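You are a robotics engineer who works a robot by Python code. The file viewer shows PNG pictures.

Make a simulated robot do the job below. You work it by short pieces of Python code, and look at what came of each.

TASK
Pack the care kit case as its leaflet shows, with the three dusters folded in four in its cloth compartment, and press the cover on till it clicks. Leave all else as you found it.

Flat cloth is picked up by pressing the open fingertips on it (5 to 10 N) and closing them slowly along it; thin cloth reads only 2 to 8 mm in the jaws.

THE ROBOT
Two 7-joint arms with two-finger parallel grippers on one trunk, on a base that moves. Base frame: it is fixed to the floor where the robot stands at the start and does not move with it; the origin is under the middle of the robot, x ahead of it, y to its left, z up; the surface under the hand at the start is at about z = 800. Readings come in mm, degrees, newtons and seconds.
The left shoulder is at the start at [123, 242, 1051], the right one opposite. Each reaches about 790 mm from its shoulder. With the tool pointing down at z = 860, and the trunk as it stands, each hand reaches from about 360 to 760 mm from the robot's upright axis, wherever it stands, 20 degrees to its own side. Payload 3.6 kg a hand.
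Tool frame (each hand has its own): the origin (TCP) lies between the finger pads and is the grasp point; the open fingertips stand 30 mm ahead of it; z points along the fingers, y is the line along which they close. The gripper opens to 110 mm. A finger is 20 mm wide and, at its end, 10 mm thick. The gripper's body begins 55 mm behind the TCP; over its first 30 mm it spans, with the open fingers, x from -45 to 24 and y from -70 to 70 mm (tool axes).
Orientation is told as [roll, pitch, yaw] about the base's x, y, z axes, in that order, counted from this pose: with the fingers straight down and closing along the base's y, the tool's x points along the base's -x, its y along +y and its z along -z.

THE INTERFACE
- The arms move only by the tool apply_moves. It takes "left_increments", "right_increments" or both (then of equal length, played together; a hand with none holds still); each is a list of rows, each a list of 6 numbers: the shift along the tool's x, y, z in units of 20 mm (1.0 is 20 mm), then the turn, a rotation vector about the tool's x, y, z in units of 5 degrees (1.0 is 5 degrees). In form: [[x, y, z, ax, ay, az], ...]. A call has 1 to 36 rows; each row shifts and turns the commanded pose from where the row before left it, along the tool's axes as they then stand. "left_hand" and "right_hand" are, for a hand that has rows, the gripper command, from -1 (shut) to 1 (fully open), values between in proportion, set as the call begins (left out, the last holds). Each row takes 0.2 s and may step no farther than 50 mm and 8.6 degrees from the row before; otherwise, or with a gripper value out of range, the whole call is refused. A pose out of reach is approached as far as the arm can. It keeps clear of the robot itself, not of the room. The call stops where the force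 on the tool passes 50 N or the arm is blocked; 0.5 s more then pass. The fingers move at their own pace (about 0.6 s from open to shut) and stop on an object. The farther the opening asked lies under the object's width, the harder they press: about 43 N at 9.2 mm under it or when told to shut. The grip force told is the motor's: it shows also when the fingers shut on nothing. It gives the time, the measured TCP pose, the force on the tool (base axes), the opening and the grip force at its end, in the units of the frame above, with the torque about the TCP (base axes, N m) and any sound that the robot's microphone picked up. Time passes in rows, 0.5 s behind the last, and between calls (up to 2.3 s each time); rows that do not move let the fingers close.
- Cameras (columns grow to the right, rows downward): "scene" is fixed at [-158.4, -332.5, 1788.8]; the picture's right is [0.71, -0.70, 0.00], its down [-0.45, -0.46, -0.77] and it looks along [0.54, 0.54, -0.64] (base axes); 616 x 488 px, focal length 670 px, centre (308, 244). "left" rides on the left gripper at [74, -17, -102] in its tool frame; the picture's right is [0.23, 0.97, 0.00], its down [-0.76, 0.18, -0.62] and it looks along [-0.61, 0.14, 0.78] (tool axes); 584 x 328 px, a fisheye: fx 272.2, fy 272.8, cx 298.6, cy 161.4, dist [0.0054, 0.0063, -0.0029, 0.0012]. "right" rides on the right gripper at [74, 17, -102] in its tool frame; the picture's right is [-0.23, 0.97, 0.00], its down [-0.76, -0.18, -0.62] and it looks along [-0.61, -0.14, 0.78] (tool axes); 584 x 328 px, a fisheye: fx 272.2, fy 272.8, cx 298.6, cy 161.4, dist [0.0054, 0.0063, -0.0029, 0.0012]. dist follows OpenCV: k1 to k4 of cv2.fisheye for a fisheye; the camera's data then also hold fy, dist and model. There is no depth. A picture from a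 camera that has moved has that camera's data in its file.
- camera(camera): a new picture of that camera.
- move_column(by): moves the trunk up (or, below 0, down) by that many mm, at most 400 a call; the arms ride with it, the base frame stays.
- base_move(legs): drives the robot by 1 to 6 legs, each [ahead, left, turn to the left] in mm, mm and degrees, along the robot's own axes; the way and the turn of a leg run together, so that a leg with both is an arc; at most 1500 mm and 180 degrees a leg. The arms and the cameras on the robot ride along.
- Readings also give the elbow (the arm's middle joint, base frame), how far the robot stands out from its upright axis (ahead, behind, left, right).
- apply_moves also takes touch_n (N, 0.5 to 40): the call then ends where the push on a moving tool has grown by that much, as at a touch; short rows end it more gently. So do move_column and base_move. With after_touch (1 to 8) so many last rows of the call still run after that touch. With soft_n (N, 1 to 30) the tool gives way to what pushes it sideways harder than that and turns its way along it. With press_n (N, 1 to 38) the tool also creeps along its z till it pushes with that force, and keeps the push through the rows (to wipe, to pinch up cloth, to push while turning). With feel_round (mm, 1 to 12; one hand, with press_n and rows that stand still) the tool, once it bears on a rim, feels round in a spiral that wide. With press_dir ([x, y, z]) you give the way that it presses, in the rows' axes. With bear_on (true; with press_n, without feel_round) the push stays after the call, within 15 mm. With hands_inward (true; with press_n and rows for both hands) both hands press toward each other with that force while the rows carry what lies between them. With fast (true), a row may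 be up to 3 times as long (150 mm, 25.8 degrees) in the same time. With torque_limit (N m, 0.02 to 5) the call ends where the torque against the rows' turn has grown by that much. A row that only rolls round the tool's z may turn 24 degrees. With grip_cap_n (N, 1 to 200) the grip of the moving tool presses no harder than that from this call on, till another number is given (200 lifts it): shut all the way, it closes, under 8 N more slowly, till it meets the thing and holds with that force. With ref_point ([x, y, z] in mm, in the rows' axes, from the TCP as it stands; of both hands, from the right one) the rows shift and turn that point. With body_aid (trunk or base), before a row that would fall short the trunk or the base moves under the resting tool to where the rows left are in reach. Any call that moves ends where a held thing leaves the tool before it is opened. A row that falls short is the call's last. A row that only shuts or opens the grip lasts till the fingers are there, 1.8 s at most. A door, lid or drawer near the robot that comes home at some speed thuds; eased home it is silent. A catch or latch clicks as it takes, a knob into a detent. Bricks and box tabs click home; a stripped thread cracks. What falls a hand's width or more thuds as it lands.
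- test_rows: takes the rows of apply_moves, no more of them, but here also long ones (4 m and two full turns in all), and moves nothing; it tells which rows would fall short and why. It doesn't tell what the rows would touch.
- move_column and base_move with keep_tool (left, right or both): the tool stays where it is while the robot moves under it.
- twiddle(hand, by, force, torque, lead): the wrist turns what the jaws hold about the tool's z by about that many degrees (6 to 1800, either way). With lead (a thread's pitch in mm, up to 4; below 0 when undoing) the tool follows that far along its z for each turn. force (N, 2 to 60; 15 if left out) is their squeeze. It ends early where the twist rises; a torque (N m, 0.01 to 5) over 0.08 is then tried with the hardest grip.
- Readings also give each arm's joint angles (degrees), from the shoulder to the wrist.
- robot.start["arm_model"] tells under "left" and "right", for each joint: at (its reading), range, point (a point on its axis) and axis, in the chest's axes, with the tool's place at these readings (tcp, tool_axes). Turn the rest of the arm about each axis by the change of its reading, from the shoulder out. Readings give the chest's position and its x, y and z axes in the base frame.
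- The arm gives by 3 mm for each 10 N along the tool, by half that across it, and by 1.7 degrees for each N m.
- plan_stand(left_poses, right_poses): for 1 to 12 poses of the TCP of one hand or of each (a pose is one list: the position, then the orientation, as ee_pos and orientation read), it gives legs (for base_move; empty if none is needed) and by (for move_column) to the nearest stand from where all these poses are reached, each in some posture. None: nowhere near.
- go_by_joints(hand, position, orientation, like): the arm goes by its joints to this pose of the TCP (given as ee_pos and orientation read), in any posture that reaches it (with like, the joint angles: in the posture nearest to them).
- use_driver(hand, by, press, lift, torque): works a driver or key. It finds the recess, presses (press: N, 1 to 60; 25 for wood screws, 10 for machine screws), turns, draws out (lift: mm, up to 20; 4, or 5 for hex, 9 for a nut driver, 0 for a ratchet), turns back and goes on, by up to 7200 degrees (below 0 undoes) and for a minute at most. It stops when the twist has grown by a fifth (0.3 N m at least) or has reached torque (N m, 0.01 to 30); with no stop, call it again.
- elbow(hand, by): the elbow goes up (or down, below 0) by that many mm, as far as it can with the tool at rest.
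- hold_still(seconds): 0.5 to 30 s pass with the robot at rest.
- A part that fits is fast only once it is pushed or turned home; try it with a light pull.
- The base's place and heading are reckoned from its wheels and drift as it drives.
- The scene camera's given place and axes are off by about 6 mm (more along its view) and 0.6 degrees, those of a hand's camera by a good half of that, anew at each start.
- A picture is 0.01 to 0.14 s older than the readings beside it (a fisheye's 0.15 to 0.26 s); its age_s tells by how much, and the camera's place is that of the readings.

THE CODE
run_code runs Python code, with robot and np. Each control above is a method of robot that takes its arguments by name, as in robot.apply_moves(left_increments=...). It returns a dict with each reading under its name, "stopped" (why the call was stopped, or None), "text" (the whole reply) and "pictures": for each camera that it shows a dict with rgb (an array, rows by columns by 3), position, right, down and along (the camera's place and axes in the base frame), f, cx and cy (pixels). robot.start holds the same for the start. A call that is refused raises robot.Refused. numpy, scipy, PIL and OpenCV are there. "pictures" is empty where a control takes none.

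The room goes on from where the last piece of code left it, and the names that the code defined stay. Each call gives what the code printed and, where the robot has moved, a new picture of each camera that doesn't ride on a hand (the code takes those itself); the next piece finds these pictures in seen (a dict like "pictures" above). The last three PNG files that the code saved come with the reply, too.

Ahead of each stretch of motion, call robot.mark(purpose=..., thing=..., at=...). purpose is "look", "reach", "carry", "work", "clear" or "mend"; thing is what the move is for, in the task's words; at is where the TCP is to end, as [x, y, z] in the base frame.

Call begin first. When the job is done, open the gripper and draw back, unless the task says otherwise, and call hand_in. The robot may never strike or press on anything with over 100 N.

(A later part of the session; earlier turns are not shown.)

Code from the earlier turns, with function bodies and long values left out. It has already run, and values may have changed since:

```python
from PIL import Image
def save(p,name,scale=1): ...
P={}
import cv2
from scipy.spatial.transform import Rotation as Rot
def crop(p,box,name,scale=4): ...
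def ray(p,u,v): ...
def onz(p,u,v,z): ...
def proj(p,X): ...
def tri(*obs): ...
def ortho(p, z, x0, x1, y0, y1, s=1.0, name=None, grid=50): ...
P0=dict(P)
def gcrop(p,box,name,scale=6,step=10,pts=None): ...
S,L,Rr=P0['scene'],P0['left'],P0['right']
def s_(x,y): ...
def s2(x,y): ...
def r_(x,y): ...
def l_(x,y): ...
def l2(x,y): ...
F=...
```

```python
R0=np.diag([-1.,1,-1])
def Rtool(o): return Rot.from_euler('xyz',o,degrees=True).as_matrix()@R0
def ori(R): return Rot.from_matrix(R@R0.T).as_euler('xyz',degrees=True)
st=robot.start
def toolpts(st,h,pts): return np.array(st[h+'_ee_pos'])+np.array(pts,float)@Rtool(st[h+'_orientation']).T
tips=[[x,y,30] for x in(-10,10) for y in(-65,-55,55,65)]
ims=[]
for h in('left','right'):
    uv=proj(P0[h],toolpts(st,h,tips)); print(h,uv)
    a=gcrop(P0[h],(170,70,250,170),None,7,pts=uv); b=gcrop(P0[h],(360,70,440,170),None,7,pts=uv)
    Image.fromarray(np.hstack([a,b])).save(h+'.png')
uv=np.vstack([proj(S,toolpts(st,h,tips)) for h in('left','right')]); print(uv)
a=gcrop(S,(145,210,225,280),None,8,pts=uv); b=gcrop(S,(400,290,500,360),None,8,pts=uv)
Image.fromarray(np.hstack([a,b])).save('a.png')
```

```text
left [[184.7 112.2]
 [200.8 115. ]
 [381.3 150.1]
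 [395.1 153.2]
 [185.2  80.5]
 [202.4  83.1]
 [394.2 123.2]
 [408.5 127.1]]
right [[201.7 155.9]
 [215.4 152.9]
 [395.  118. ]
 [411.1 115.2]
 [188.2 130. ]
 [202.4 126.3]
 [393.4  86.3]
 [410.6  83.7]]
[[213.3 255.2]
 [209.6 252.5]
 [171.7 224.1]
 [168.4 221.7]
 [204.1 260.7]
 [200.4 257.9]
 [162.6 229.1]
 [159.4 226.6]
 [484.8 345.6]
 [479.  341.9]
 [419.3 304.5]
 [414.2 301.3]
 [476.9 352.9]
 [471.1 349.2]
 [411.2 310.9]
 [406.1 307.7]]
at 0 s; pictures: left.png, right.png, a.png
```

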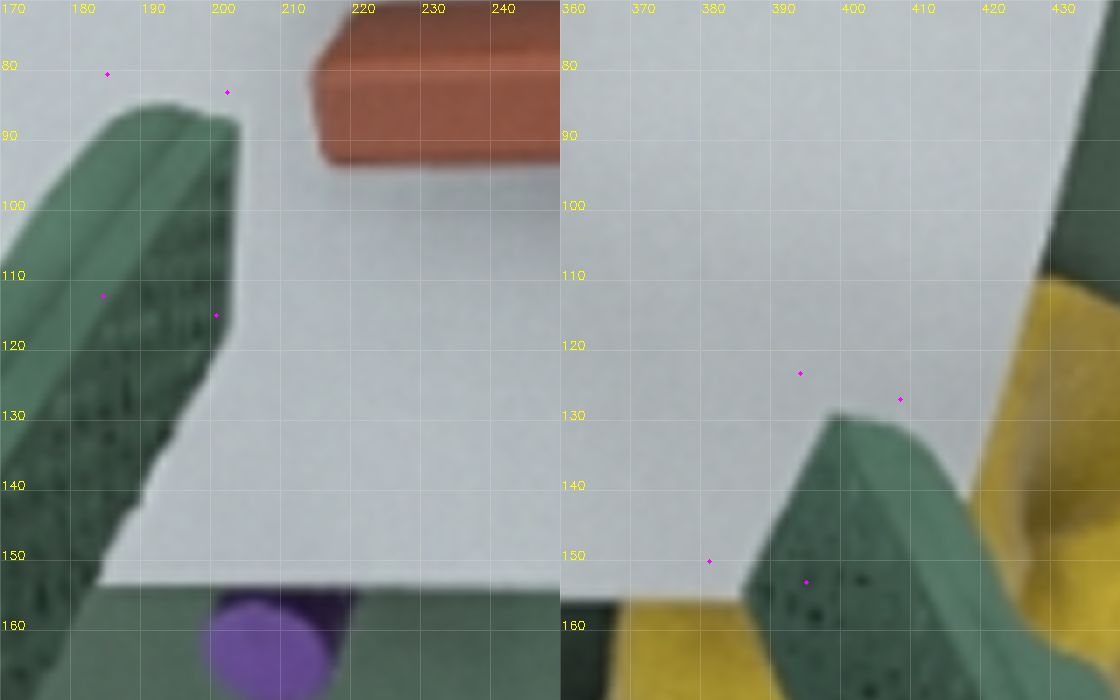

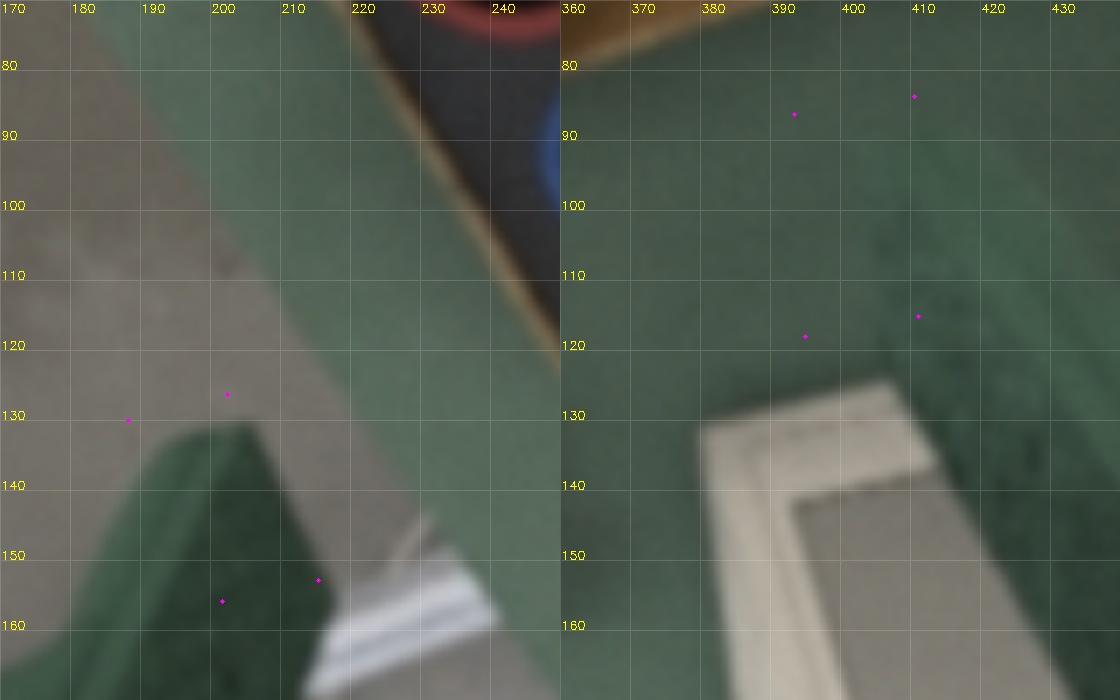

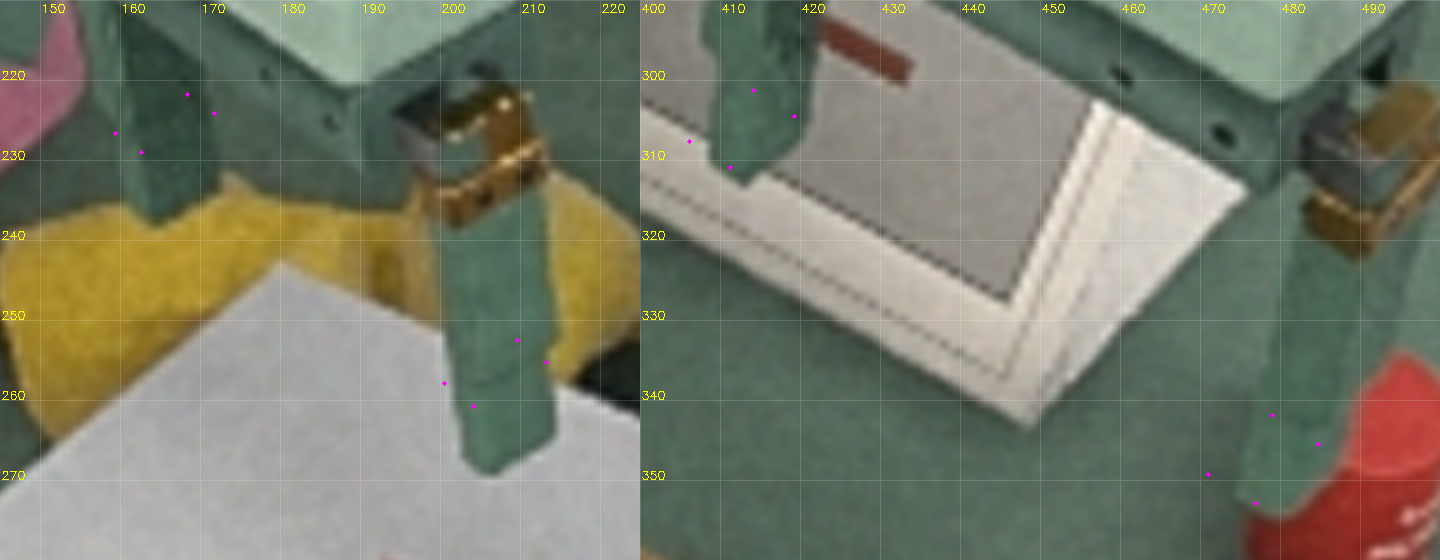

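```python
from scipy.optimize import least_squares
PICS={}   # id -> dict(p=pic, cam=name, tcp, R)
def addpic(id,p,cam,rd=None):
    d=dict(p=p,cam=cam)
    if cam!='scene':
        d['tcp']=np.array(rd[cam+'_ee_pos'],float); d['R']=Rtool(rd[cam+'_orientation'])
    PICS[id]=d
addpic('S',S,'scene'); addpic('L0',L,'left',st); addpic('R0',Rr,'right',st)
CAL={'scene':np.zeros(6),'left':np.zeros(6),'right':np.zeros(6)}
def corr(p,e,dt=np.zeros(3),dr=np.zeros(3),tcp=None):
    C=np.stack([p['right'],p['down'],p['along']],1)
    C2=C@Rot.from_rotvec(np.radians(e[3:])).as_matrix()
    pos=p['position']+C@e[:3]
    if tcp is not None:
        Q=Rot.from_rotvec(np.radians(dr)).as_matrix(); C2=Q@C2; pos=tcp+Q@(pos-tcp)
    q=dict(p); q['position']=pos+dt; q['right'],q['down'],q['along']=C2.T
    return q
OBS={}  # feature -> list of (picid,u,v,sig)
idof={id(S):'S',id(L):'L0',id(Rr):'R0'}
for k,o in F.items():
    if k in('leaflet_R',): continue
    OBS[k]=[(idof[id(p)],u,v,0.7 if k not in('redtop','pinkcorner','leaflet_L','handleL_far','handleL_near') else 1.2) for p,u,v in o]
# tool points seen by own camera
TOOLOBS=[('L0',(10,-55,30),204.2,87.3),('L0',(-10,-55,30),202.8,117.5),('L0',(10,55,30),398.8,129),('L0',(-10,55,30),386.3,154.3),
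 ('R0',(10,-55,30),206,130.5),('R0',(-10,-55,30),218,155.7)]
# tool points seen by scene
SCOBS=[('L0',(10,55,30),164.5,238.3),('L0',(-10,55,30),172.5,233),('L0',(10,-65,30),206.3,269.5),('L0',(-10,-65,30),214.5,264),
 ('R0',(10,55,30),413,313.3),('R0',(-10,55,30),421,306.5),('R0',(10,-65,30),479.5,355)]
SAMEZ=[['green','blue','orange','red','yellow','purple'],['div_far','corner_far_right','div_near']]
FIXZ={}
PT={};DT={}
def BA(verbose=True,sigt=2.5):
    hp=[k for k in PICS if PICS[k]['cam']!='scene']; fk=[k for k in OBS]
    x0=[np.concatenate([CAL[c] for c in('scene','left','right')]),np.zeros(6*len(hp)),np.zeros(2)]
    for k in fk:
        if k in PT: x0.append(PT[k])
        elif len(OBS[k])>1: x0.append(tri(*[(PICS[i]['p'],u,v) for i,u,v,s in OBS[k]])[0])
        else: x0.append(onz(PICS[OBS[k][0][0]]['p'],OBS[k][0][1],OBS[k][0][2],800))
    x0=np.concatenate(x0)
    def unpack(x):
        cal=dict(scene=x[0:6],left=x[6:12],right=x[12:18]); n=18
        dt={k:x[n+6*i:n+6*i+6] for i,k in enumerate(hp)}; n+=6*len(hp)
        tipd=x[n:n+2]; n+=2
        pt={k:x[n+3*i:n+3*i+3] for i,k in enumerate(fk)}
        cams={k:(corr(d['p'],cal['scene']) if d['cam']=='scene' else corr(d['p'],cal[d['cam']],dt[k][:3],dt[k][3:],d['tcp'])) for k,d in PICS.items()}
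        return cal,dt,pt,cams,tipd
    def res(x,show=False):
        cal,dt,pt,cams,tipd=unpack(x); r=[]
        r+=[cal['scene']/np.array([5,5,8,.6,.6,.6]),cal['left']/np.array([2.5,2.5,4,.4,.4,.4]),cal['right']/np.array([2.5,2.5,4,.4,.4,.4]),tipd/1.0]
        for k in hp: r.append(dt[k]/np.array([sigt,sigt,sigt,.25,.25,.25]))
        for k in fk:
            for i,u,v,s in OBS[k]:
                e=(proj(cams[i],pt[k])-(u,v)); r.append(e/s)
                if show and np.abs(e).max()>1.3: print(k,i,e)
            if k in FIXZ: r.append([(pt[k][2]-FIXZ[k][0])/FIXZ[k][1]])
        for g in SAMEZ:
            z=np.array([pt[k][2] for k in g if k in pt]); r.append((z-z.mean())/0.4)
        def tp(i,q):
            d=PICS[i]; q=np.array(q,float); q=q+np.array([np.sign(q[0])*tipd[0],0,tipd[1]])
            return d['tcp']+dt[i][:3]+Rot.from_rotvec(np.radians(dt[i][3:])).as_matrix()@d['R']@q
        for i,q,u,v in TOOLOBS:
            e=proj(cams[i],tp(i,q))-(u,v); r.append(e/1.0)
            if show and np.abs(e).max()>1.3: print('tool',i,q,e)
        for i,q,u,v in SCOBS:
            e=proj(cams['S'],tp(i,q))-(u,v); r.append(e/1.0)
            if show and np.abs(e).max()>1.3: print('sc',i,q,e)
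        return np.concatenate(r)
    o=least_squares(res,x0,loss='soft_l1',f_scale=2.0)
    cal,dt,pt,cams,tipd=unpack(o.x)
    CAL.update({k:v.copy() for k,v in cal.items()}); PT.update({k:v.copy() for k,v in pt.items()}); DT.update(dt)
    if verbose:
        res(o.x,True); print('cost',o.cost,'tipd',tipd)
        for k,v in cal.items(): print(k,[round(float(a),2) for a in v])
        for k,v in dt.items(): print(k,v)
        for k,v in pt.items(): print(k,v)
    return cams
cams=BA()
```

```text
cost 7.513271797269047 tipd [-0.6 -0.5]
scene [0.92, -0.08, -1.71, 0.51, -0.16, 0.77]
left [-1.16, -1.82, 2.11, 0.25, -0.3, -0.23]
right [-1.87, -1.68, 1.05, 0.0, -0.2, 0.16]
L0 [-1.3 -1.2 -1.7 -0.1  0.  -0. ]
R0 [ 1.2  1.5  1.5  0.  -0.1 -0.1]
green [527.1  20.2 828.7]
blue [541.4 -53.6 828.7]
orange [469.5   9.2 828.7]
red [483.3 -64.6 828.7]
yellow [408.5  -2.6 828.7]
purple [422.1 -76.3 828.7]
div_far [552.3  64.9 832.9]
corner_far_right [583.  -85.5 832.8]
div_near [368.3  29.8 832.9]
redtop [683.8  30.5 846.9]
purpletop [539.4 370.4 845.9]
bluetop [536.4 591.9 875.3]
orangetop [393.4 806.1 856.3]
handleL_far [358.6 508.7 912.9]
handleL_near [344.8 505.2 912.2]
leaflet_L [635.5 531.4 798.2]
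pinkcorner [361.7 851.6 800.1]
at 0 s; pictures: none, as the robot has not moved
```

```python
def fix(p,cam): return corr(p,CAL[cam])
Sc,Lc,Rc=cams['S'],cams['L0'],cams['R0']
ortho(Sc,799,50,900,-300,1100,1,'a.png',100)
ortho(Lc,799,50,900,-300,1100,1,'b.png',100)
ortho(Rc,799,50,900,-300,1100,1,'c.png',100)
print(tri((Sc,)+s2(701,413)[1:],(Lc,)+l2(530,783)[1:]))
for z in (885,890,895):
    print(z,[onz(Sc,*s2(*q)[1:],z) for q in[(701,413),(362,692),(1140,605),(590,830),(875,975)]])
    print([onz(Lc,*l2(*q)[1:],z) for q in[(711,0),(541,710),(380,778),(0,772)]],[onz(Lc,*l_(*q)[1:],z) for q in[(610,0),(780,712),(1020,845)]],onz(Rc,*r_(1251,159)[1:],z))
for k,o in dict(greenbase=s2(1119,245),yellowbase=s2(1207,335),bluebase=s2(997,510),orangebase=s2(466,460),redbase=s_(1060,240)).items():
    print(k,onz(Sc,*o[1:],799))
```

```text
(array([427.9, 650.6, 886.1]), [0.6568926404982142, 0.6690890663801053])
885 [array([428.8, 651. , 885. ]), array([232.8, 607.2, 885. ]), array([477.5, 426.2, 885. ]), array([251.5, 482.1, 885. ]), array([280.7, 350.8, 885. ])]
[array([227.4, 604.3, 885. ]), array([405.7, 643.2, 885. ]), array([437.2, 608.3, 885. ]), array([458.7, 509.6, 885. ])] [array([300.9, 248.1, 885. ]), array([467.7, 283.2, 885. ]), array([494.8, 346.8, 885. ])] [505.7 298.2 885. ]
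890 [array([425.6, 645.6, 890. ]), array([230.6, 602. , 890. ]), array([474., 422., 890.]), array([249.3, 477.6, 890. ]), array([278.3, 347. , 890. ])]
[array([228. , 601.5, 890. ]), array([403. , 639.7, 890. ]), array([433.9, 605.4, 890. ]), array([455. , 508.4, 890. ])] [array([300.1, 251.7, 890. ]), array([463.9, 286.2, 890. ]), array([490.5, 348.6, 890. ])] [504.  293.7 890. ]
895 [array([422.3, 640.2, 895. ]), array([228.5, 596.8, 895. ]), array([470.5, 417.8, 895. ]), array([247. , 473.1, 895. ]), array([275.9, 343.2, 895. ])]
[array([228.5, 598.6, 895. ]), array([400.3, 636.1, 895. ]), array([430.7, 602.4, 895. ]), array([451.4, 507.3, 895. ])] [array([299.3, 255.3, 895. ]), array([460. , 289.2, 895. ]), array([486.2, 350.5, 895. ])] [502.2 289.3 895. ]
greenbase [710.1 701.5 799. ]
yellowbase [690.3 616.9 799. ]
bluebase [535.9 591.8 799. ]
orangebase [388.3 795.2 799. ]
redbase [678.4  32.  799. ]
at 0 s; pictures: a.png, b.png, c.png
```

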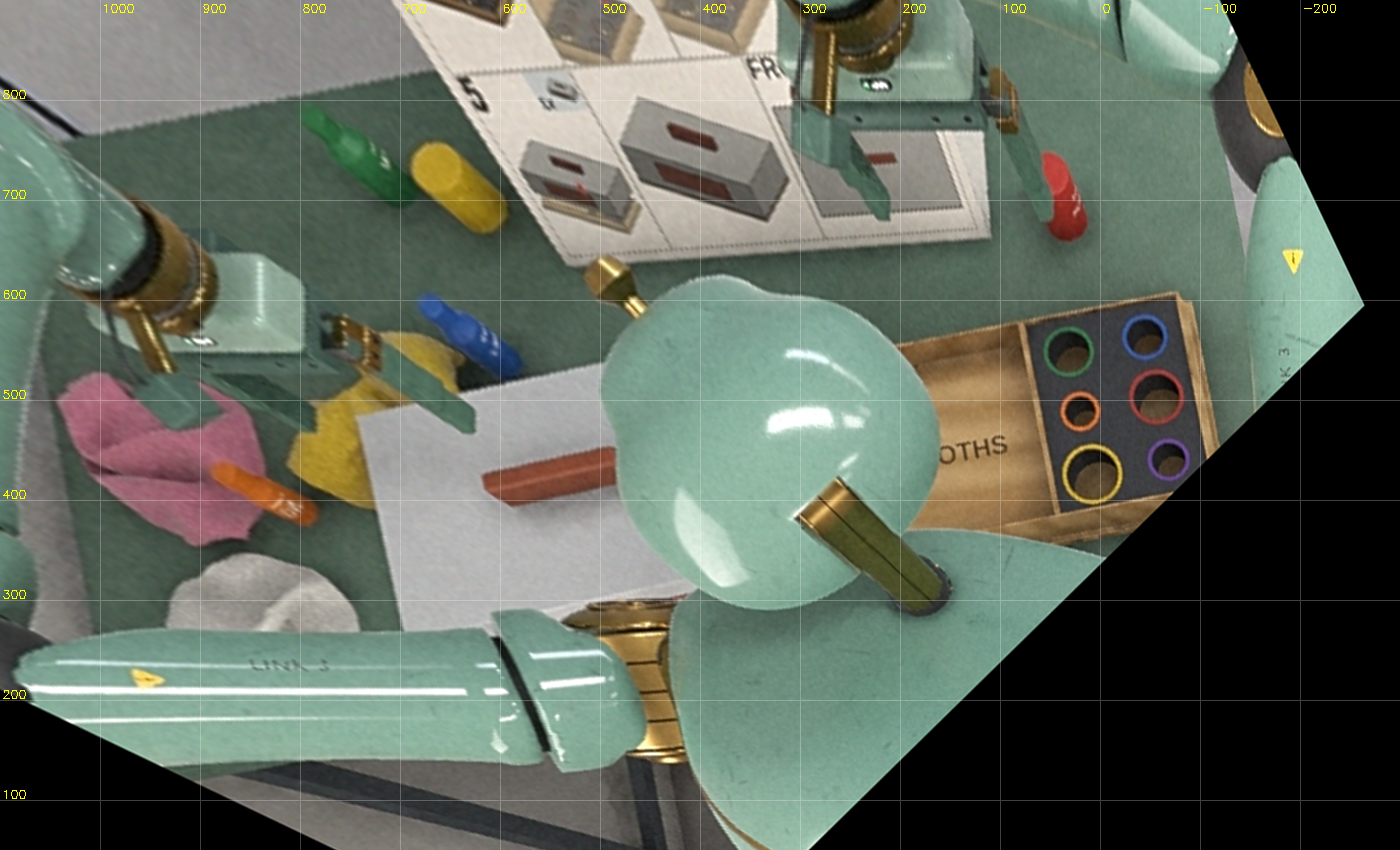

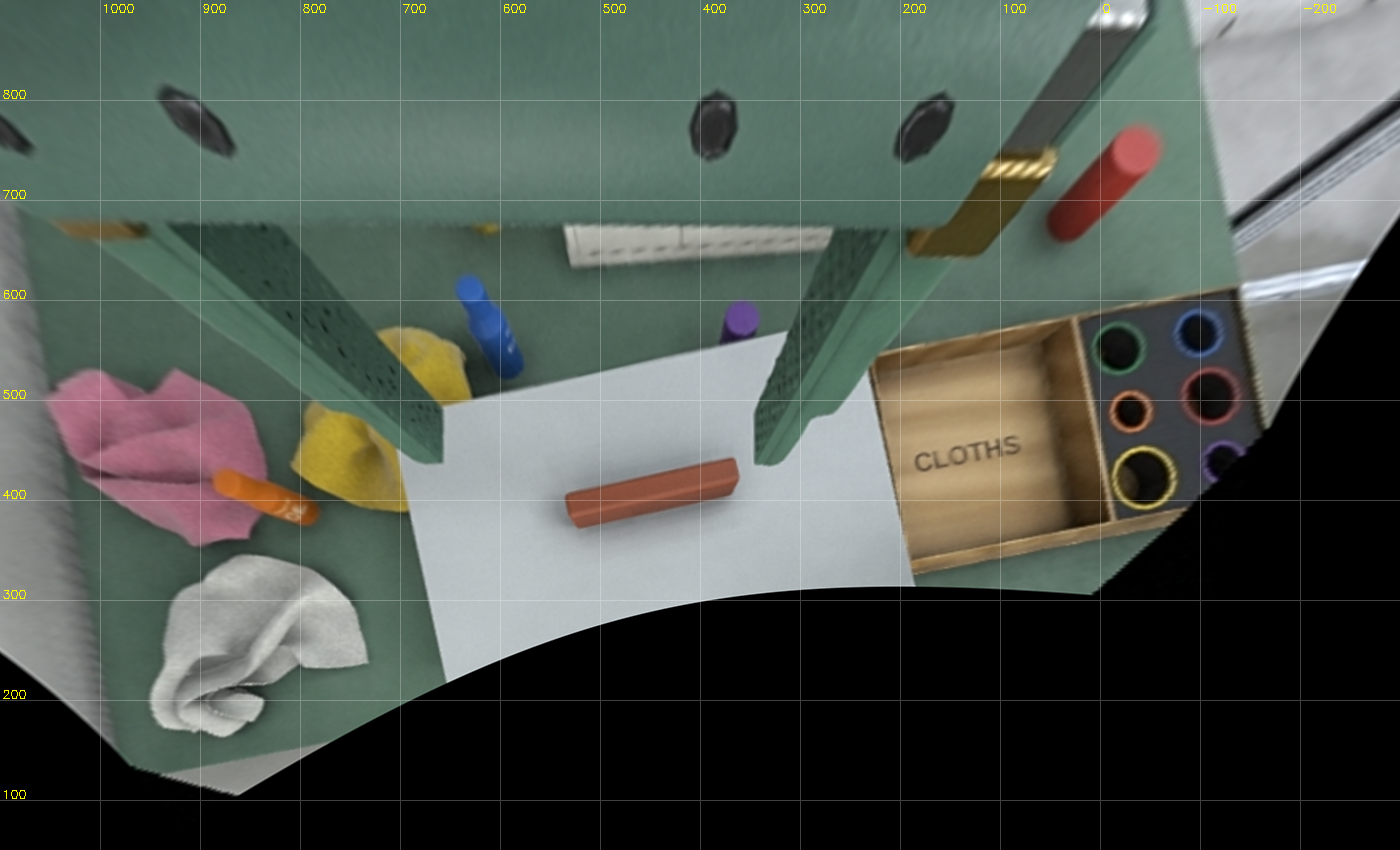

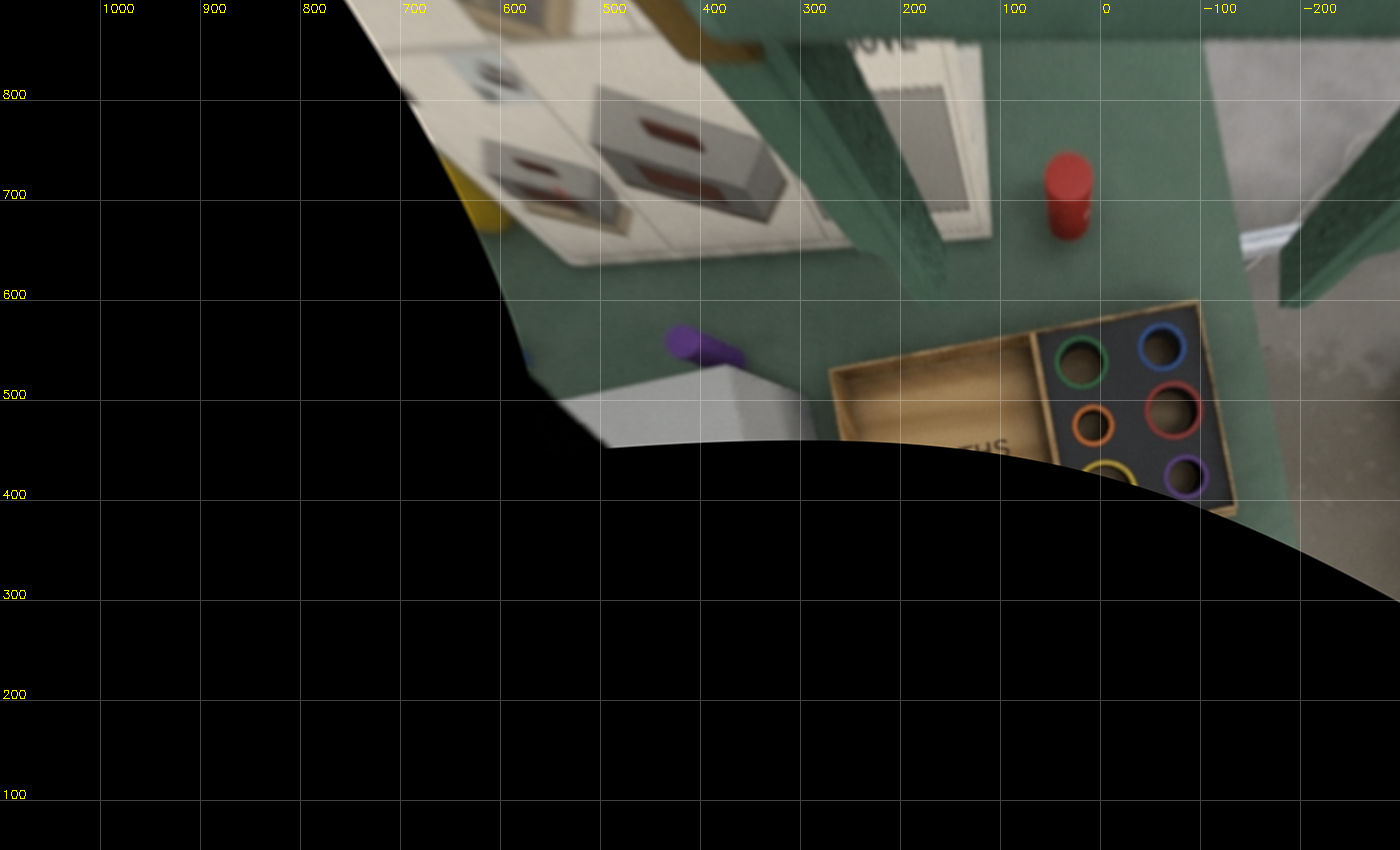

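```python
gcrop(S,(0,270,180,488),'a.png',5)
gcrop(S,(130,0,400,200),'b.png',5)
TH=10.3
def AB(X):
    c,s=np.cos(np.radians(TH)),np.sin(np.radians(TH)); X=np.asarray(X,float); o=X.copy()
    o[...,0]=c*X[...,0]+s*X[...,1]; o[...,1]=-s*X[...,0]+c*X[...,1]; return o
def XY(*X):
    X=np.asarray(X[0] if len(X)==1 else X,float)
    c,s=np.cos(np.radians(TH)),np.sin(np.radians(TH)); o=X.copy()
    o[...,0]=c*X[...,0]-s*X[...,1]; o[...,1]=s*X[...,0]+c*X[...,1]; return o
print(robot.plan_stand(left_poses=[[712,703,862,0,0,10]],right_poses=[[536,592,862,0,0,30]]))
print(robot.plan_stand(left_poses=[[712,703,862,0,-25,10]]))
print(robot.plan_stand(left_poses=[[527,20,862,0,-25,10]],right_poses=[[541,-54,862,0,0,10]]))
```

```text
{'stopped': None, 'text': 'legs: [[75.0, 450.0, 0.0]]\nby: 100.0', 'legs': [[75.0, 450.0, 0.0]], 'by': 100.0, 'pictures': {}}
{'stopped': None, 'text': 'legs: [[150.0, 150.0, 0.0], [0.0, 0.0, -15.0]]\nby: 100.0', 'legs': [[150.0, 150.0, 0.0], [0.0, 0.0, -15.0]], 'by': 100.0, 'pictures': {}}
{'stopped': None, 'text': 'legs: []\nby: 0.0', 'legs': [], 'by': 0.0, 'pictures': {}}
at 0 s; pictures: scene, a.png, b.png
```

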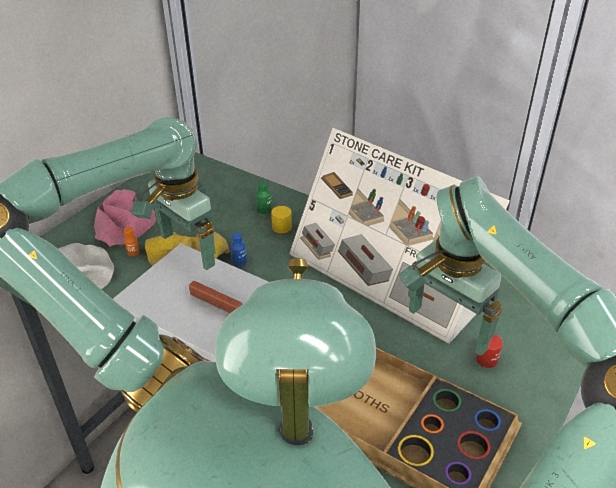

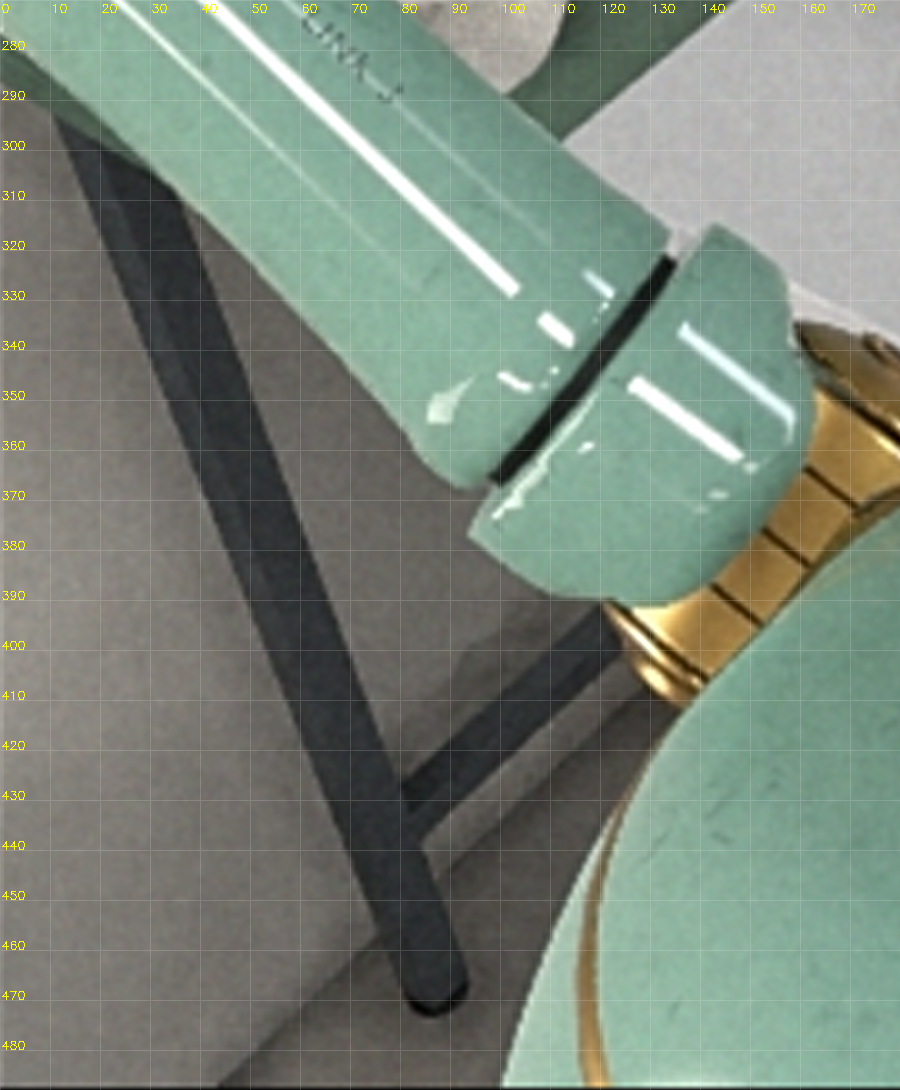

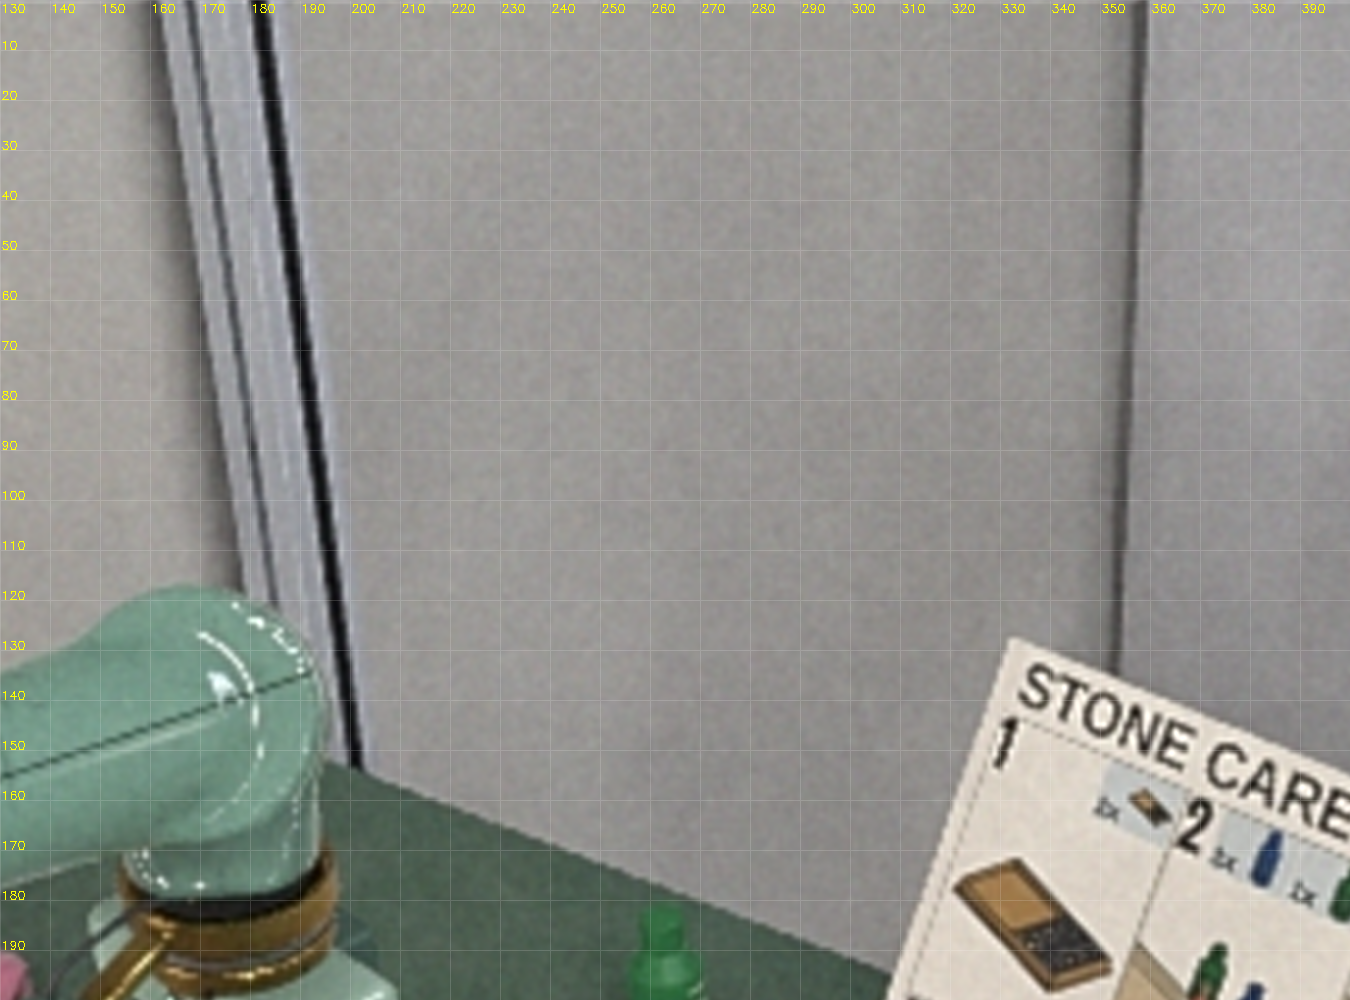

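```python
for q in[(44,487),(76,457),(88,445),(130,410),(87,470)]: print(q,onz(Sc,*q,0),AB(onz(Sc,*q,0)))
AM=robot.start['arm_model']
def fk(h,q):
    m=AM[h]; T=np.eye(4); pts=[]
    for i in range(7):
        ax=np.array(m['axis'][i]); ax=ax/np.linalg.norm(ax); p=np.array(m['point'][i])
        pts.append(T[:3,:3]@p+T[:3,3])
        Q=Rot.from_rotvec(ax*np.radians(q[i]-m['at'][i])).as_matrix()
        A=np.eye(4); A[:3,:3]=Q; A[:3,3]=p-Q@p; T=T@A
    return T[:3,:3]@np.array(m['tcp'])+T[:3,3], T[:3,:3]@np.array(m['tool_axes']).T, np.array(pts)
def chest(rd): return np.array(rd['chest position']), np.array(rd['chest axes']).T
cp,cR=chest(st)
for h in('left','right'):
    p,R,pts=fk(h,st[h+'_joint angles']); print(cp+cR@p, ori(cR@R)); print(cp+pts@cR.T)
r=robot.test_rows(left_increments=[[-15,0,0,0,0,0]]); print(r)
r=robot.test_rows(left_increments=[[-25,0,8,0,0,0]]); print(r)
```

```text
(44, 487) [ 37.4 983.7   0. ] [212.7 961.2   0. ]
(76, 457) [ 155.6 1006.     0. ] [332.9 962.    0. ]
(88, 445) [ 203.7 1017.2    0. ] [382.3 964.4   0. ]
(130, 410) [ 369.1 1035.6    0. ] [548.3 952.9   0. ]
(87, 470) [155.6 942.6   0. ] [321.7 899.6   0. ]
[ 330.7  466.8 1064. ] [ 0.6 -0.5  0.1]
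[[ 122.6  173.6 1051.2]
 [ 122.6  241.6 1051.2]
 [  89.6  308.5 1107.5]
 [  39.7  472.1 1246.6]
 [ 134.3  484.6 1261.9]
 [ 329.   464.9 1254. ]
 [ 329.5  465.5 1199. ]]
[ 475.1   15.1 1079.4] [-0.4  0.2 -0.2]
[[ 122.7 -173.8 1051.1]
 [ 122.7 -241.8 1051.2]
 [ 198.5 -254.  1104.5]
 [ 380.2 -253.7 1229.3]
 [ 426.4 -172.3 1253.3]
 [ 475.7   16.6 1269.4]
 [ 475.5   16.1 1214.4]]
{'stopped': None, 'text': 'every row is in reach', 'every row is in reach': '', 'pictures': {}}
{'stopped': None, 'text': 'left hand would fall short: row 1 (row 1: joint 2 at its end (1 is at the shoulder); short by 170.0 mm and 0.0 degrees; no clear posture reaches the last pose from here; it does with the base 200.0 mm ahead and 0.0 to the left; with body_aid the robot looks for a place from which the rows are in reach)', 'left hand would fall short': 'row 1 (row 1: joint 2 at its end (1 is at the shoulder); short by 170.0 mm and 0.0 degrees; no clear posture reaches the last pose from here; it does with the base 200.0 mm ahead and 0.0 to the left; with body_aid the robot looks for a place from which the rows are in reach)', 'pictures': {}}
at 0 s; pictures: scene
```

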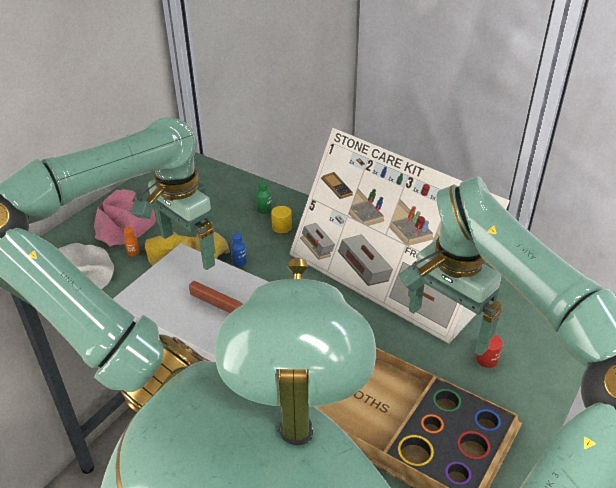

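```python
def rotm(ax,a):
    K=np.array([[0,-ax[2],ax[1]],[ax[2],0,-ax[0]],[-ax[1],ax[0],0]]); return np.eye(3)+np.sin(a)*K+(1-np.cos(a))*K@K
AX={h:[np.array(a)/np.linalg.norm(a) for a in AM[h]['axis']] for h in AM}
PP={h:[np.array(a) for a in AM[h]['point']] for h in AM}
RNG=np.array(AM['left']['range'])
def fkj(h,q):
    m=AM[h]; R=np.eye(3); t=np.zeros(3); pts=[];axs=[]
    for i in range(7):
        p=PP[h][i]; pts.append(R@p+t); axs.append(R@AX[h][i])
        Q=rotm(AX[h][i],np.radians(q[i]-m['at'][i])); t=t+R@(p-Q@p); R=R@Q
    P_=R@np.array(m['tcp'])+t; Rt=R@np.array(m['tool_axes']).T
    pts=np.array(pts);axs=np.array(axs)
    J=np.vstack([np.cross(axs,P_-pts).T,200*axs.T])*np.pi/180
    return P_,Rt,pts,J
def ik(h,p,R,q0,iters=60,null=0.0):
    q=np.array(q0,float); mid=RNG.mean(1); half=(RNG[:,1]-RNG[:,0])/2
    for it in range(iters):
        P_,Rt,pts,J=fkj(h,q)
        e=np.concatenate([p-P_,200*Rot.from_matrix(R@Rt.T).as_rotvec()])
        Ji=J.T@np.linalg.inv(J@J.T+0.02*np.eye(6))
        dq=Ji@e
        if null and it<iters-8:
            u=(q-mid)/half; g=-np.sign(u)*np.abs(u)**5*null
            dq+=(np.eye(7)-Ji@J)@g
        m=np.abs(dq).max()
        if m>20: dq*=20/m
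        q=np.clip(q+dq,RNG[:,0],RNG[:,1])
        if not null and np.linalg.norm(e)<0.3: break
    P_,Rt,pts,J=fkj(h,q)
    e=np.concatenate([p-P_,200*Rot.from_matrix(R@Rt.T).as_rotvec()])
    return q,np.linalg.norm(e),pts
def margin(q): return np.minimum(q-RNG[:,0],RNG[:,1]-q).min()
rng=np.random.default_rng(0)
def sols(h,pos,o,cp,cR,n=25):
    p=cR.T@(np.array(pos,float)-cp); R=cR.T@Rtool(o); out=[]
    for i in range(n):
        q,e,pts=ik(h,p,R,rng.uniform(RNG[:,0],RNG[:,1]),70,15)
        if e<2 and not any(np.abs(q-x[0]).max()<25 for x in out): out.append((q,margin(q),cp+cR@pts[3]))
    return sorted(out,key=lambda x:-x[1])
for dz in(0,150):
  for h,s in(('left',1),('right',-1)):
    print(dz,h)
    for q,m,el in sols(h,[500,150*s,850],[0,0,0],cp+[0,0,dz],cR)[:5]: print('  ',q,round(m),el)
```

```text
0 left
   [ 109.    38.8  -94.9  111.   123.1 -104.1  104.8] 33 [ 383.8  414.5 1059.1]
   [ 119.8   37.1 -108.2  111.  -111.    91.7 -135.7] 33 [ 383.4  407.6 1102.5]
   [-50.1 146.7  59.  111.  125.4 -79.5  92.4] 0 [ 380.9  391.9 1145.3]
0 right
   [ 119.2   37.2 -107.5  111.  -111.6   92.4 -135.9] 33 [ 383.7 -408.2 1100.2]
   [ 109.7   38.7  -95.7  111.   123.1 -103.4  104.5] 33 [ 384.  -414.4 1061.8]
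   [-50.1 146.7  59.1 111.  125.4 -79.6  92.5] 0 [ 381.  -392.1 1145.4]
150 left
   [ 81.4  36.2 -87.1 102.8  97.9 -99.5  98.1] 41 [ 366.3  402.4 1087.4]
   [ 102.5   32.8 -114.9  102.8 -121.6   76.1 -128.3] 32 [ 397.6  388.3 1168.8]
150 right
   [ 87.7  36.1 -95.4 102.8  98.7 -92.8  97.2] 41 [ 376.5 -402.1 1111.1]
   [ 102.5   32.8 -114.9  102.8 -121.6   76.1 -128.2] 32 [ 397.8 -388.4 1168.7]
at 0 s; pictures: none, as the robot has not moved
```

```python
from scipy.spatial.transform import Slerp
from scipy.interpolate import CubicSpline, PchipInterpolator
RD=dict(robot.start)
def upd(r,quiet=False):
    for k,v in r.items():
        if k not in('pictures',): RD[k]=v
    if not quiet:
        print('t',r.get('time'),'stopped:',r.get('stopped'))
        known=('left_','right_','time','trunk','robot x','stands','chest')
        for line in r['text'].split('\n'):
            if not line.startswith(known): print('  |',line)
    return r
def show(h):
    print(h,'pos',RD[h+'_ee_pos'],'ori',RD[h+'_orientation'],'F',RD[h+'_wrist_force'],'w',RD[h+'_grip_width'],'gf',RD[h+'_grip_force'],'\n   q',RD[h+'_joint angles'],'elb',RD[h+'_elbow'])
def pose(h): return np.array(RD[h+'_ee_pos'],float),Rtool(RD[h+'_orientation'])
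def G(w): return float(np.clip(w/55.-1,-1,1))
def TO(yaw,tilt=0,roll=0): return [roll,-tilt,yaw]
robot.mark(purpose='reach',thing='blue bottle',at=[520,585,950])
r=upd(robot.base_move(legs=[[25,150,0]]))
print(r['text'])
cp,cR=chest(RD)
for q,m,el in sols('right',[540,-190,1030],TO(30,10),cp,cR)[:4]: print('R',q,m,el)
for q,m,el in sols('left',[500,575,990],TO(20,20),cp,cR)[:4]: print('L',q,m,el)
```

```text
t 1.9 stopped: None
time: 1.9
left_ee_pos: [357.4, 614.5, 1063.5]
left_orientation: [0.6, -0.5, 0.1]
left_wrist_force: [-0.4, 0.0, 0.0]
left_wrist_torque: [0.0, -0.04, -0.01]
left_grip_width: 110.1
left_grip_force: 0.0
left_joint angles: [47.1, 134.3, -20.6, 116.6, 163.6, -105.6, 39.3]
left_elbow: [65.9, 620.1, 1247.0]
right_ee_pos: [501.9, 162.6, 1078.3]
right_orientation: [-0.5, 0.2, -0.2]
right_wrist_force: [-0.1, -0.2, -0.2]
right_wrist_torque: [0.04, 0.0, 0.0]
right_grip_width: 110.1
right_grip_force: 0.0
right_joint angles: [141.8, 7.5, -94.6, 82.8, -94.7, 117.0, -143.7]
right_elbow: [406.1, -106.0, 1229.0]
trunk travel left (down, up): [-170.0, 593.0]
robot x, y, heading: [25.7, 146.3, -0.2]
stands out: [530.0, 300.0, 540.0, 310.0]
chest position: [130.0, 147.9, 1056.7]
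chest axes: [[0.9576, -0.0009, -0.288], [0.001, 1.0, 0.0001], [0.288, -0.0004, 0.9576]]
R [ 127.6   65.1  -85.4  104.3 -121.2  125.4  147.5] 24.540582783014287 [ 294.4 -365.  1109.6]
R [ -17.3  120.4   48.7  104.3  146.7 -100.5   36.6] 17.273296344974938 [ 263.  -352.1 1186.9]
R [ 130.4   65.2  -88.8  104.3  146.7 -123.6   54.3] 17.269191402796366 [ 292.  -365.2 1114.8]
R [-13.4 122.4  43.  104.3 -91.4  96.9 154.8] 17.21296524584747 [ 258.9 -347.  1199.4]
L [ 15.4 109.2  12.3 119.5 123.6 -92.5  81.3] 24.45230179290735 [ 180.   681.9 1159.2]
L [ 108.3   83.6  -68.2  119.6  127.4 -122.5   96.2] 24.44613661785344 [ 210.3  696.4 1064. ]
L [  18.7  119.4    2.5  119.6 -100.1   78.7 -150.5] 21.519354982143767 [ 172.9  660.4 1206.7]
at 2 s; pictures: scene
```

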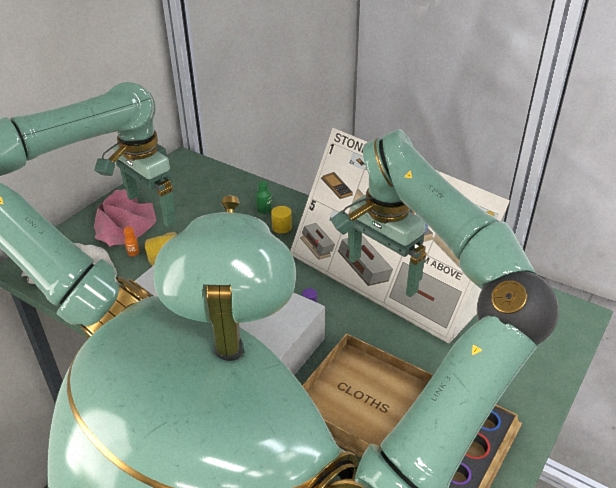

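```python
def cam(h,id=None,name=None,scale=2):
    r=robot.camera(camera=h); p=r['pictures'][h]
    for k,v in r.items():
        if k!='pictures' and k in RD: RD[k]=v
    if id: addpic(id,p,h,RD)
    if name: save(p,name,scale)
    return fix(p,h)
L1=cam('left','L1','left.png'); R1=cam('right','R1','right.png')
for dz in(0,100,200):
    print(dz)
    for h,pos,o in[('left',[500,575,990],TO(20,20)),('left',[530,590,860],TO(20,20)),('left',[541,-54,865],TO(-40,20)),('left',[712,703,860],TO(25,25)),('left',[392,802,860],TO(30,0)),('right',[560,-190,1000],TO(10,10))]:
        print(' ',h,pos,[(list(np.round(q).astype(int)),round(m)) for q,m,el in sols(h,pos,o,cp+[0,0,dz],cR,14) if q[5]<0 and q[0]>30][:1])
```

```text
0
  left [500, 575, 990] [([np.int64(113), np.int64(84), np.int64(-73), np.int64(120), np.int64(127), np.int64(-122), np.int64(96)], 24)]
  left [530, 590, 860] [([np.int64(90), np.int64(84), np.int64(-74), np.int64(116), np.int64(99), np.int64(-93), np.int64(82)], 28)]
  left [541, -54, 865] [([np.int64(101), np.int64(-17), np.int64(-85), np.int64(69), np.int64(98), np.int64(-96), np.int64(75)], 6)]
  left [712, 703, 860] [([np.int64(86), np.int64(51), np.int64(-50), np.int64(52), np.int64(84), np.int64(-91), np.int64(47)], 50)]
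  left [392, 802, 860] [([np.int64(101), np.int64(19), np.int64(86), np.int64(86), np.int64(-44), np.int64(-118), np.int64(-34)], 42)]
  right [560, -190, 1000] [([np.int64(125), np.int64(64), np.int64(-88), np.int64(104), np.int64(138), np.int64(-120), np.int64(72)], 26)]
100
  left [500, 575, 990] [([np.int64(44), np.int64(84), np.int64(-21), np.int64(124), np.int64(106), np.int64(-105), np.int64(89)], 20)]
  left [530, 590, 860] [([np.int64(44), np.int64(77), np.int64(-40), np.int64(112), np.int64(82), np.int64(-84), np.int64(79)], 32)]
  left [541, -54, 865] [([np.int64(85), np.int64(-17), np.int64(-84), np.int64(64), np.int64(80), np.int64(-92), np.int64(69)], 6)]
  left [712, 703, 860] [([np.int64(83), np.int64(49), np.int64(-66), np.int64(45), np.int64(86), np.int64(-70), np.int64(41)], 43)]
  left [392, 802, 860] [([np.int64(87), np.int64(18), np.int64(92), np.int64(83), np.int64(-34), np.int64(-112), np.int64(-34)], 41)]
  right [560, -190, 1000] []
200
  left [500, 575, 990] [([np.int64(122), np.int64(-21), np.int64(122), np.int64(122), np.int64(-46), np.int64(-68), np.int64(-71)], 2)]
  left [530, 590, 860] [([np.int64(38), np.int64(69), np.int64(-46), np.int64(102), np.int64(67), np.int64(-71), np.int64(74)], 42)]
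  left [541, -54, 865] [([np.int64(72), np.int64(-21), np.int64(-84), np.int64(51), np.int64(64), np.int64(-79), np.int64(57)], 2)]
  left [712, 703, 860] []
  left [392, 802, 860] [([np.int64(62), np.int64(18), np.int64(85), np.int64(72), np.int64(-6), np.int64(-115), np.int64(-19)], 41)]
  right [560, -190, 1000] [([np.int64(89), np.int64(66), np.int64(-80), np.int64(109), np.int64(104), np.int64(-93), np.int64(61)], 35)]
at 2 s; pictures: left.png, right.png
```

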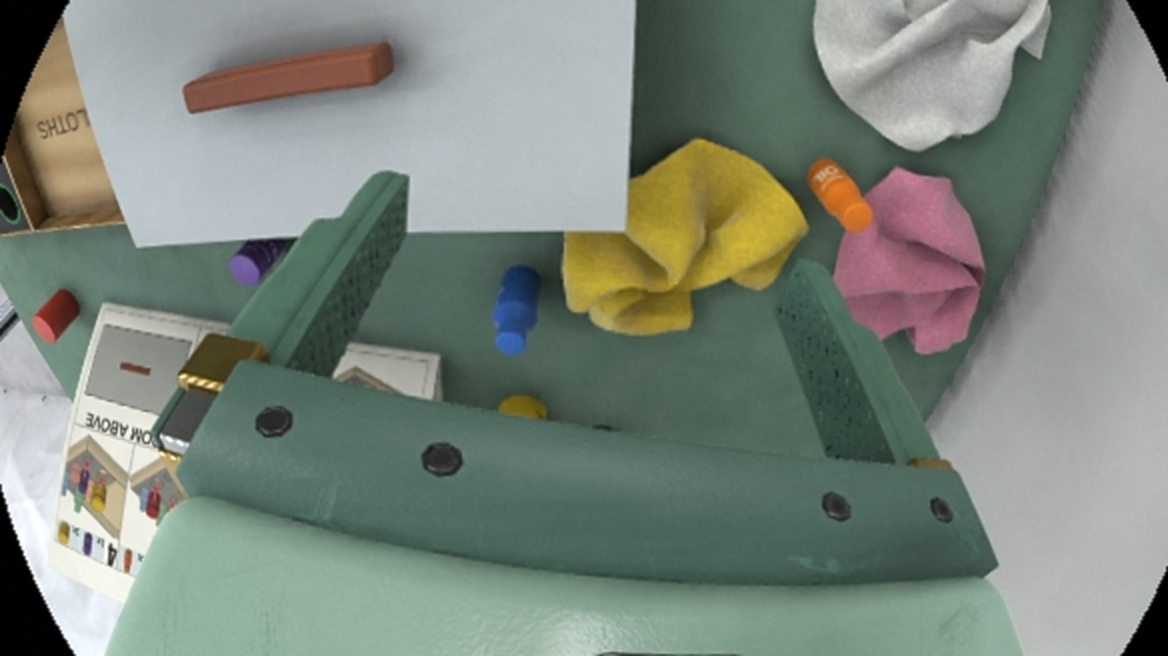

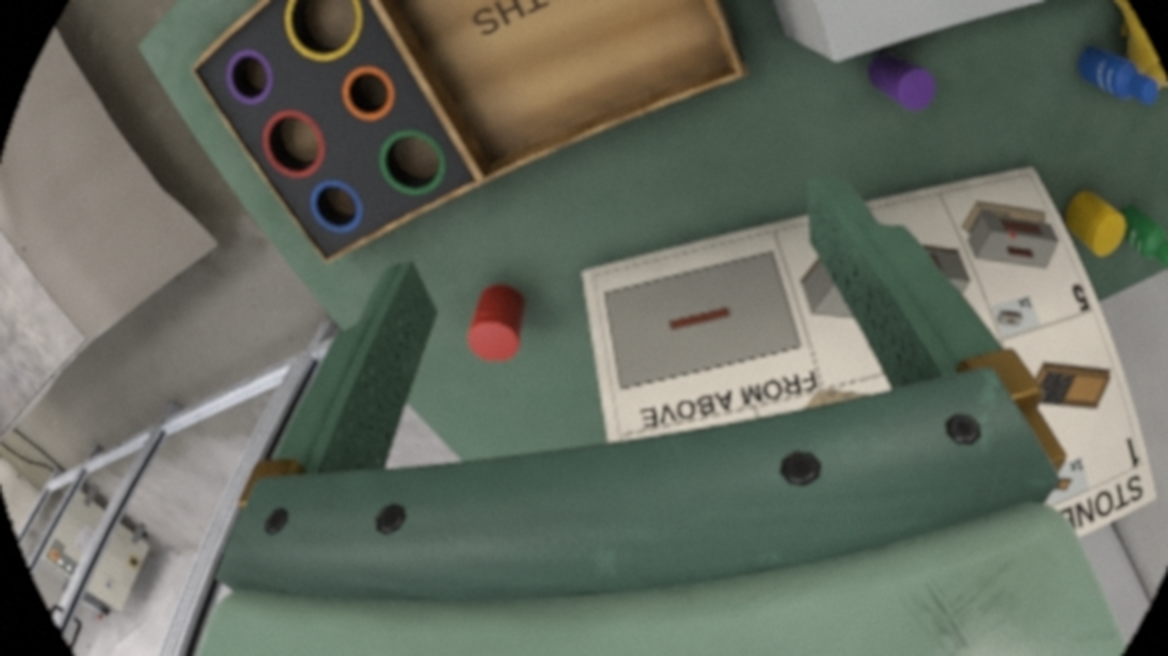

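```python
r=upd(robot.move_column(by=100)); print(r['text'])
cp,cR=chest(RD)
for h,pos,o in[('right',[560,-210,1010],TO(15,10)),('left',[505,580,950],TO(20,20))]:
    for q,m,el in sols(h,pos,o,cp,cR,30)[:5]: print(h,q,round(m),el)
```

```text
t 3.7 stopped: None
time: 3.7
left_ee_pos: [358.4, 614.7, 1162.4]
left_orientation: [0.5, -0.5, 0.0]
left_wrist_force: [0.2, -0.1, 0.3]
left_wrist_torque: [0.03, 0.04, 0.0]
left_grip_width: 110.1
left_grip_force: 0.2
left_joint angles: [28.0, 138.1, -16.8, 111.3, 163.8, -96.5, 31.8]
left_elbow: [67.1, 604.1, 1377.1]
right_ee_pos: [501.9, 162.8, 1176.5]
right_orientation: [-0.3, 0.2, -0.2]
right_wrist_force: [-0.1, -0.2, 0.0]
right_wrist_torque: [0.02, -0.02, 0.0]
right_grip_width: 110.1
right_grip_force: 0.1
right_joint angles: [136.6, 4.4, -101.7, 73.5, -90.8, 114.4, -151.4]
right_elbow: [364.0, -89.8, 1334.0]
trunk travel left (down, up): [-270.0, 493.0]
robot x, y, heading: [25.7, 146.1, -0.2]
stands out: [530.0, 300.0, 540.0, 300.0]
chest position: [90.5, 148.5, 1156.3]
chest axes: [[0.9842, -0.0011, -0.1772], [0.001, 1.0, -0.0004], [0.1772, 0.0002, 0.9842]]
right [  89.8   61.5  -68.    97.7  121.5 -115.1   57.5] 42 [ 281.  -354.8 1132.6]
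right [-39.3 125.4  41.4  97.7 129.5 -76.6  37.9] 22 [ 272.5 -336.9 1264.1]
right [  96.1   62.4  -76.7   97.6 -129.6  110.2  164. ] 8 [ 278.8 -357.  1147.9]
right [-26.6 142.3  13.8  97.7 -62.9  54.9 169.6] 2 [ 282.1 -278.9 1337.4]
left [-22.9 114.2  15.  114.3  98.3 -61.8  79. ] 30 [ 207.2  671.4 1250.4]
left [ 84.7  80.6 -77.6 114.4  97.4 -91.7  83. ] 30 [ 188.1  693.  1137.9]
left [ -19.3  124.7    4.2  114.4 -105.5   48.3 -128.8] 22 [ 223.5  645.3 1294.6]
left [  96.1   80.8  -90.1  114.4 -135.2   89.3 -149.9] 22 [ 188.7  693.2 1147.3]
left [123.1 -20.7 120.1 114.3  81.9  65.2  85.9] 2 [ 392.5  303.3 1256.6]
at 4 s; pictures: scene
```

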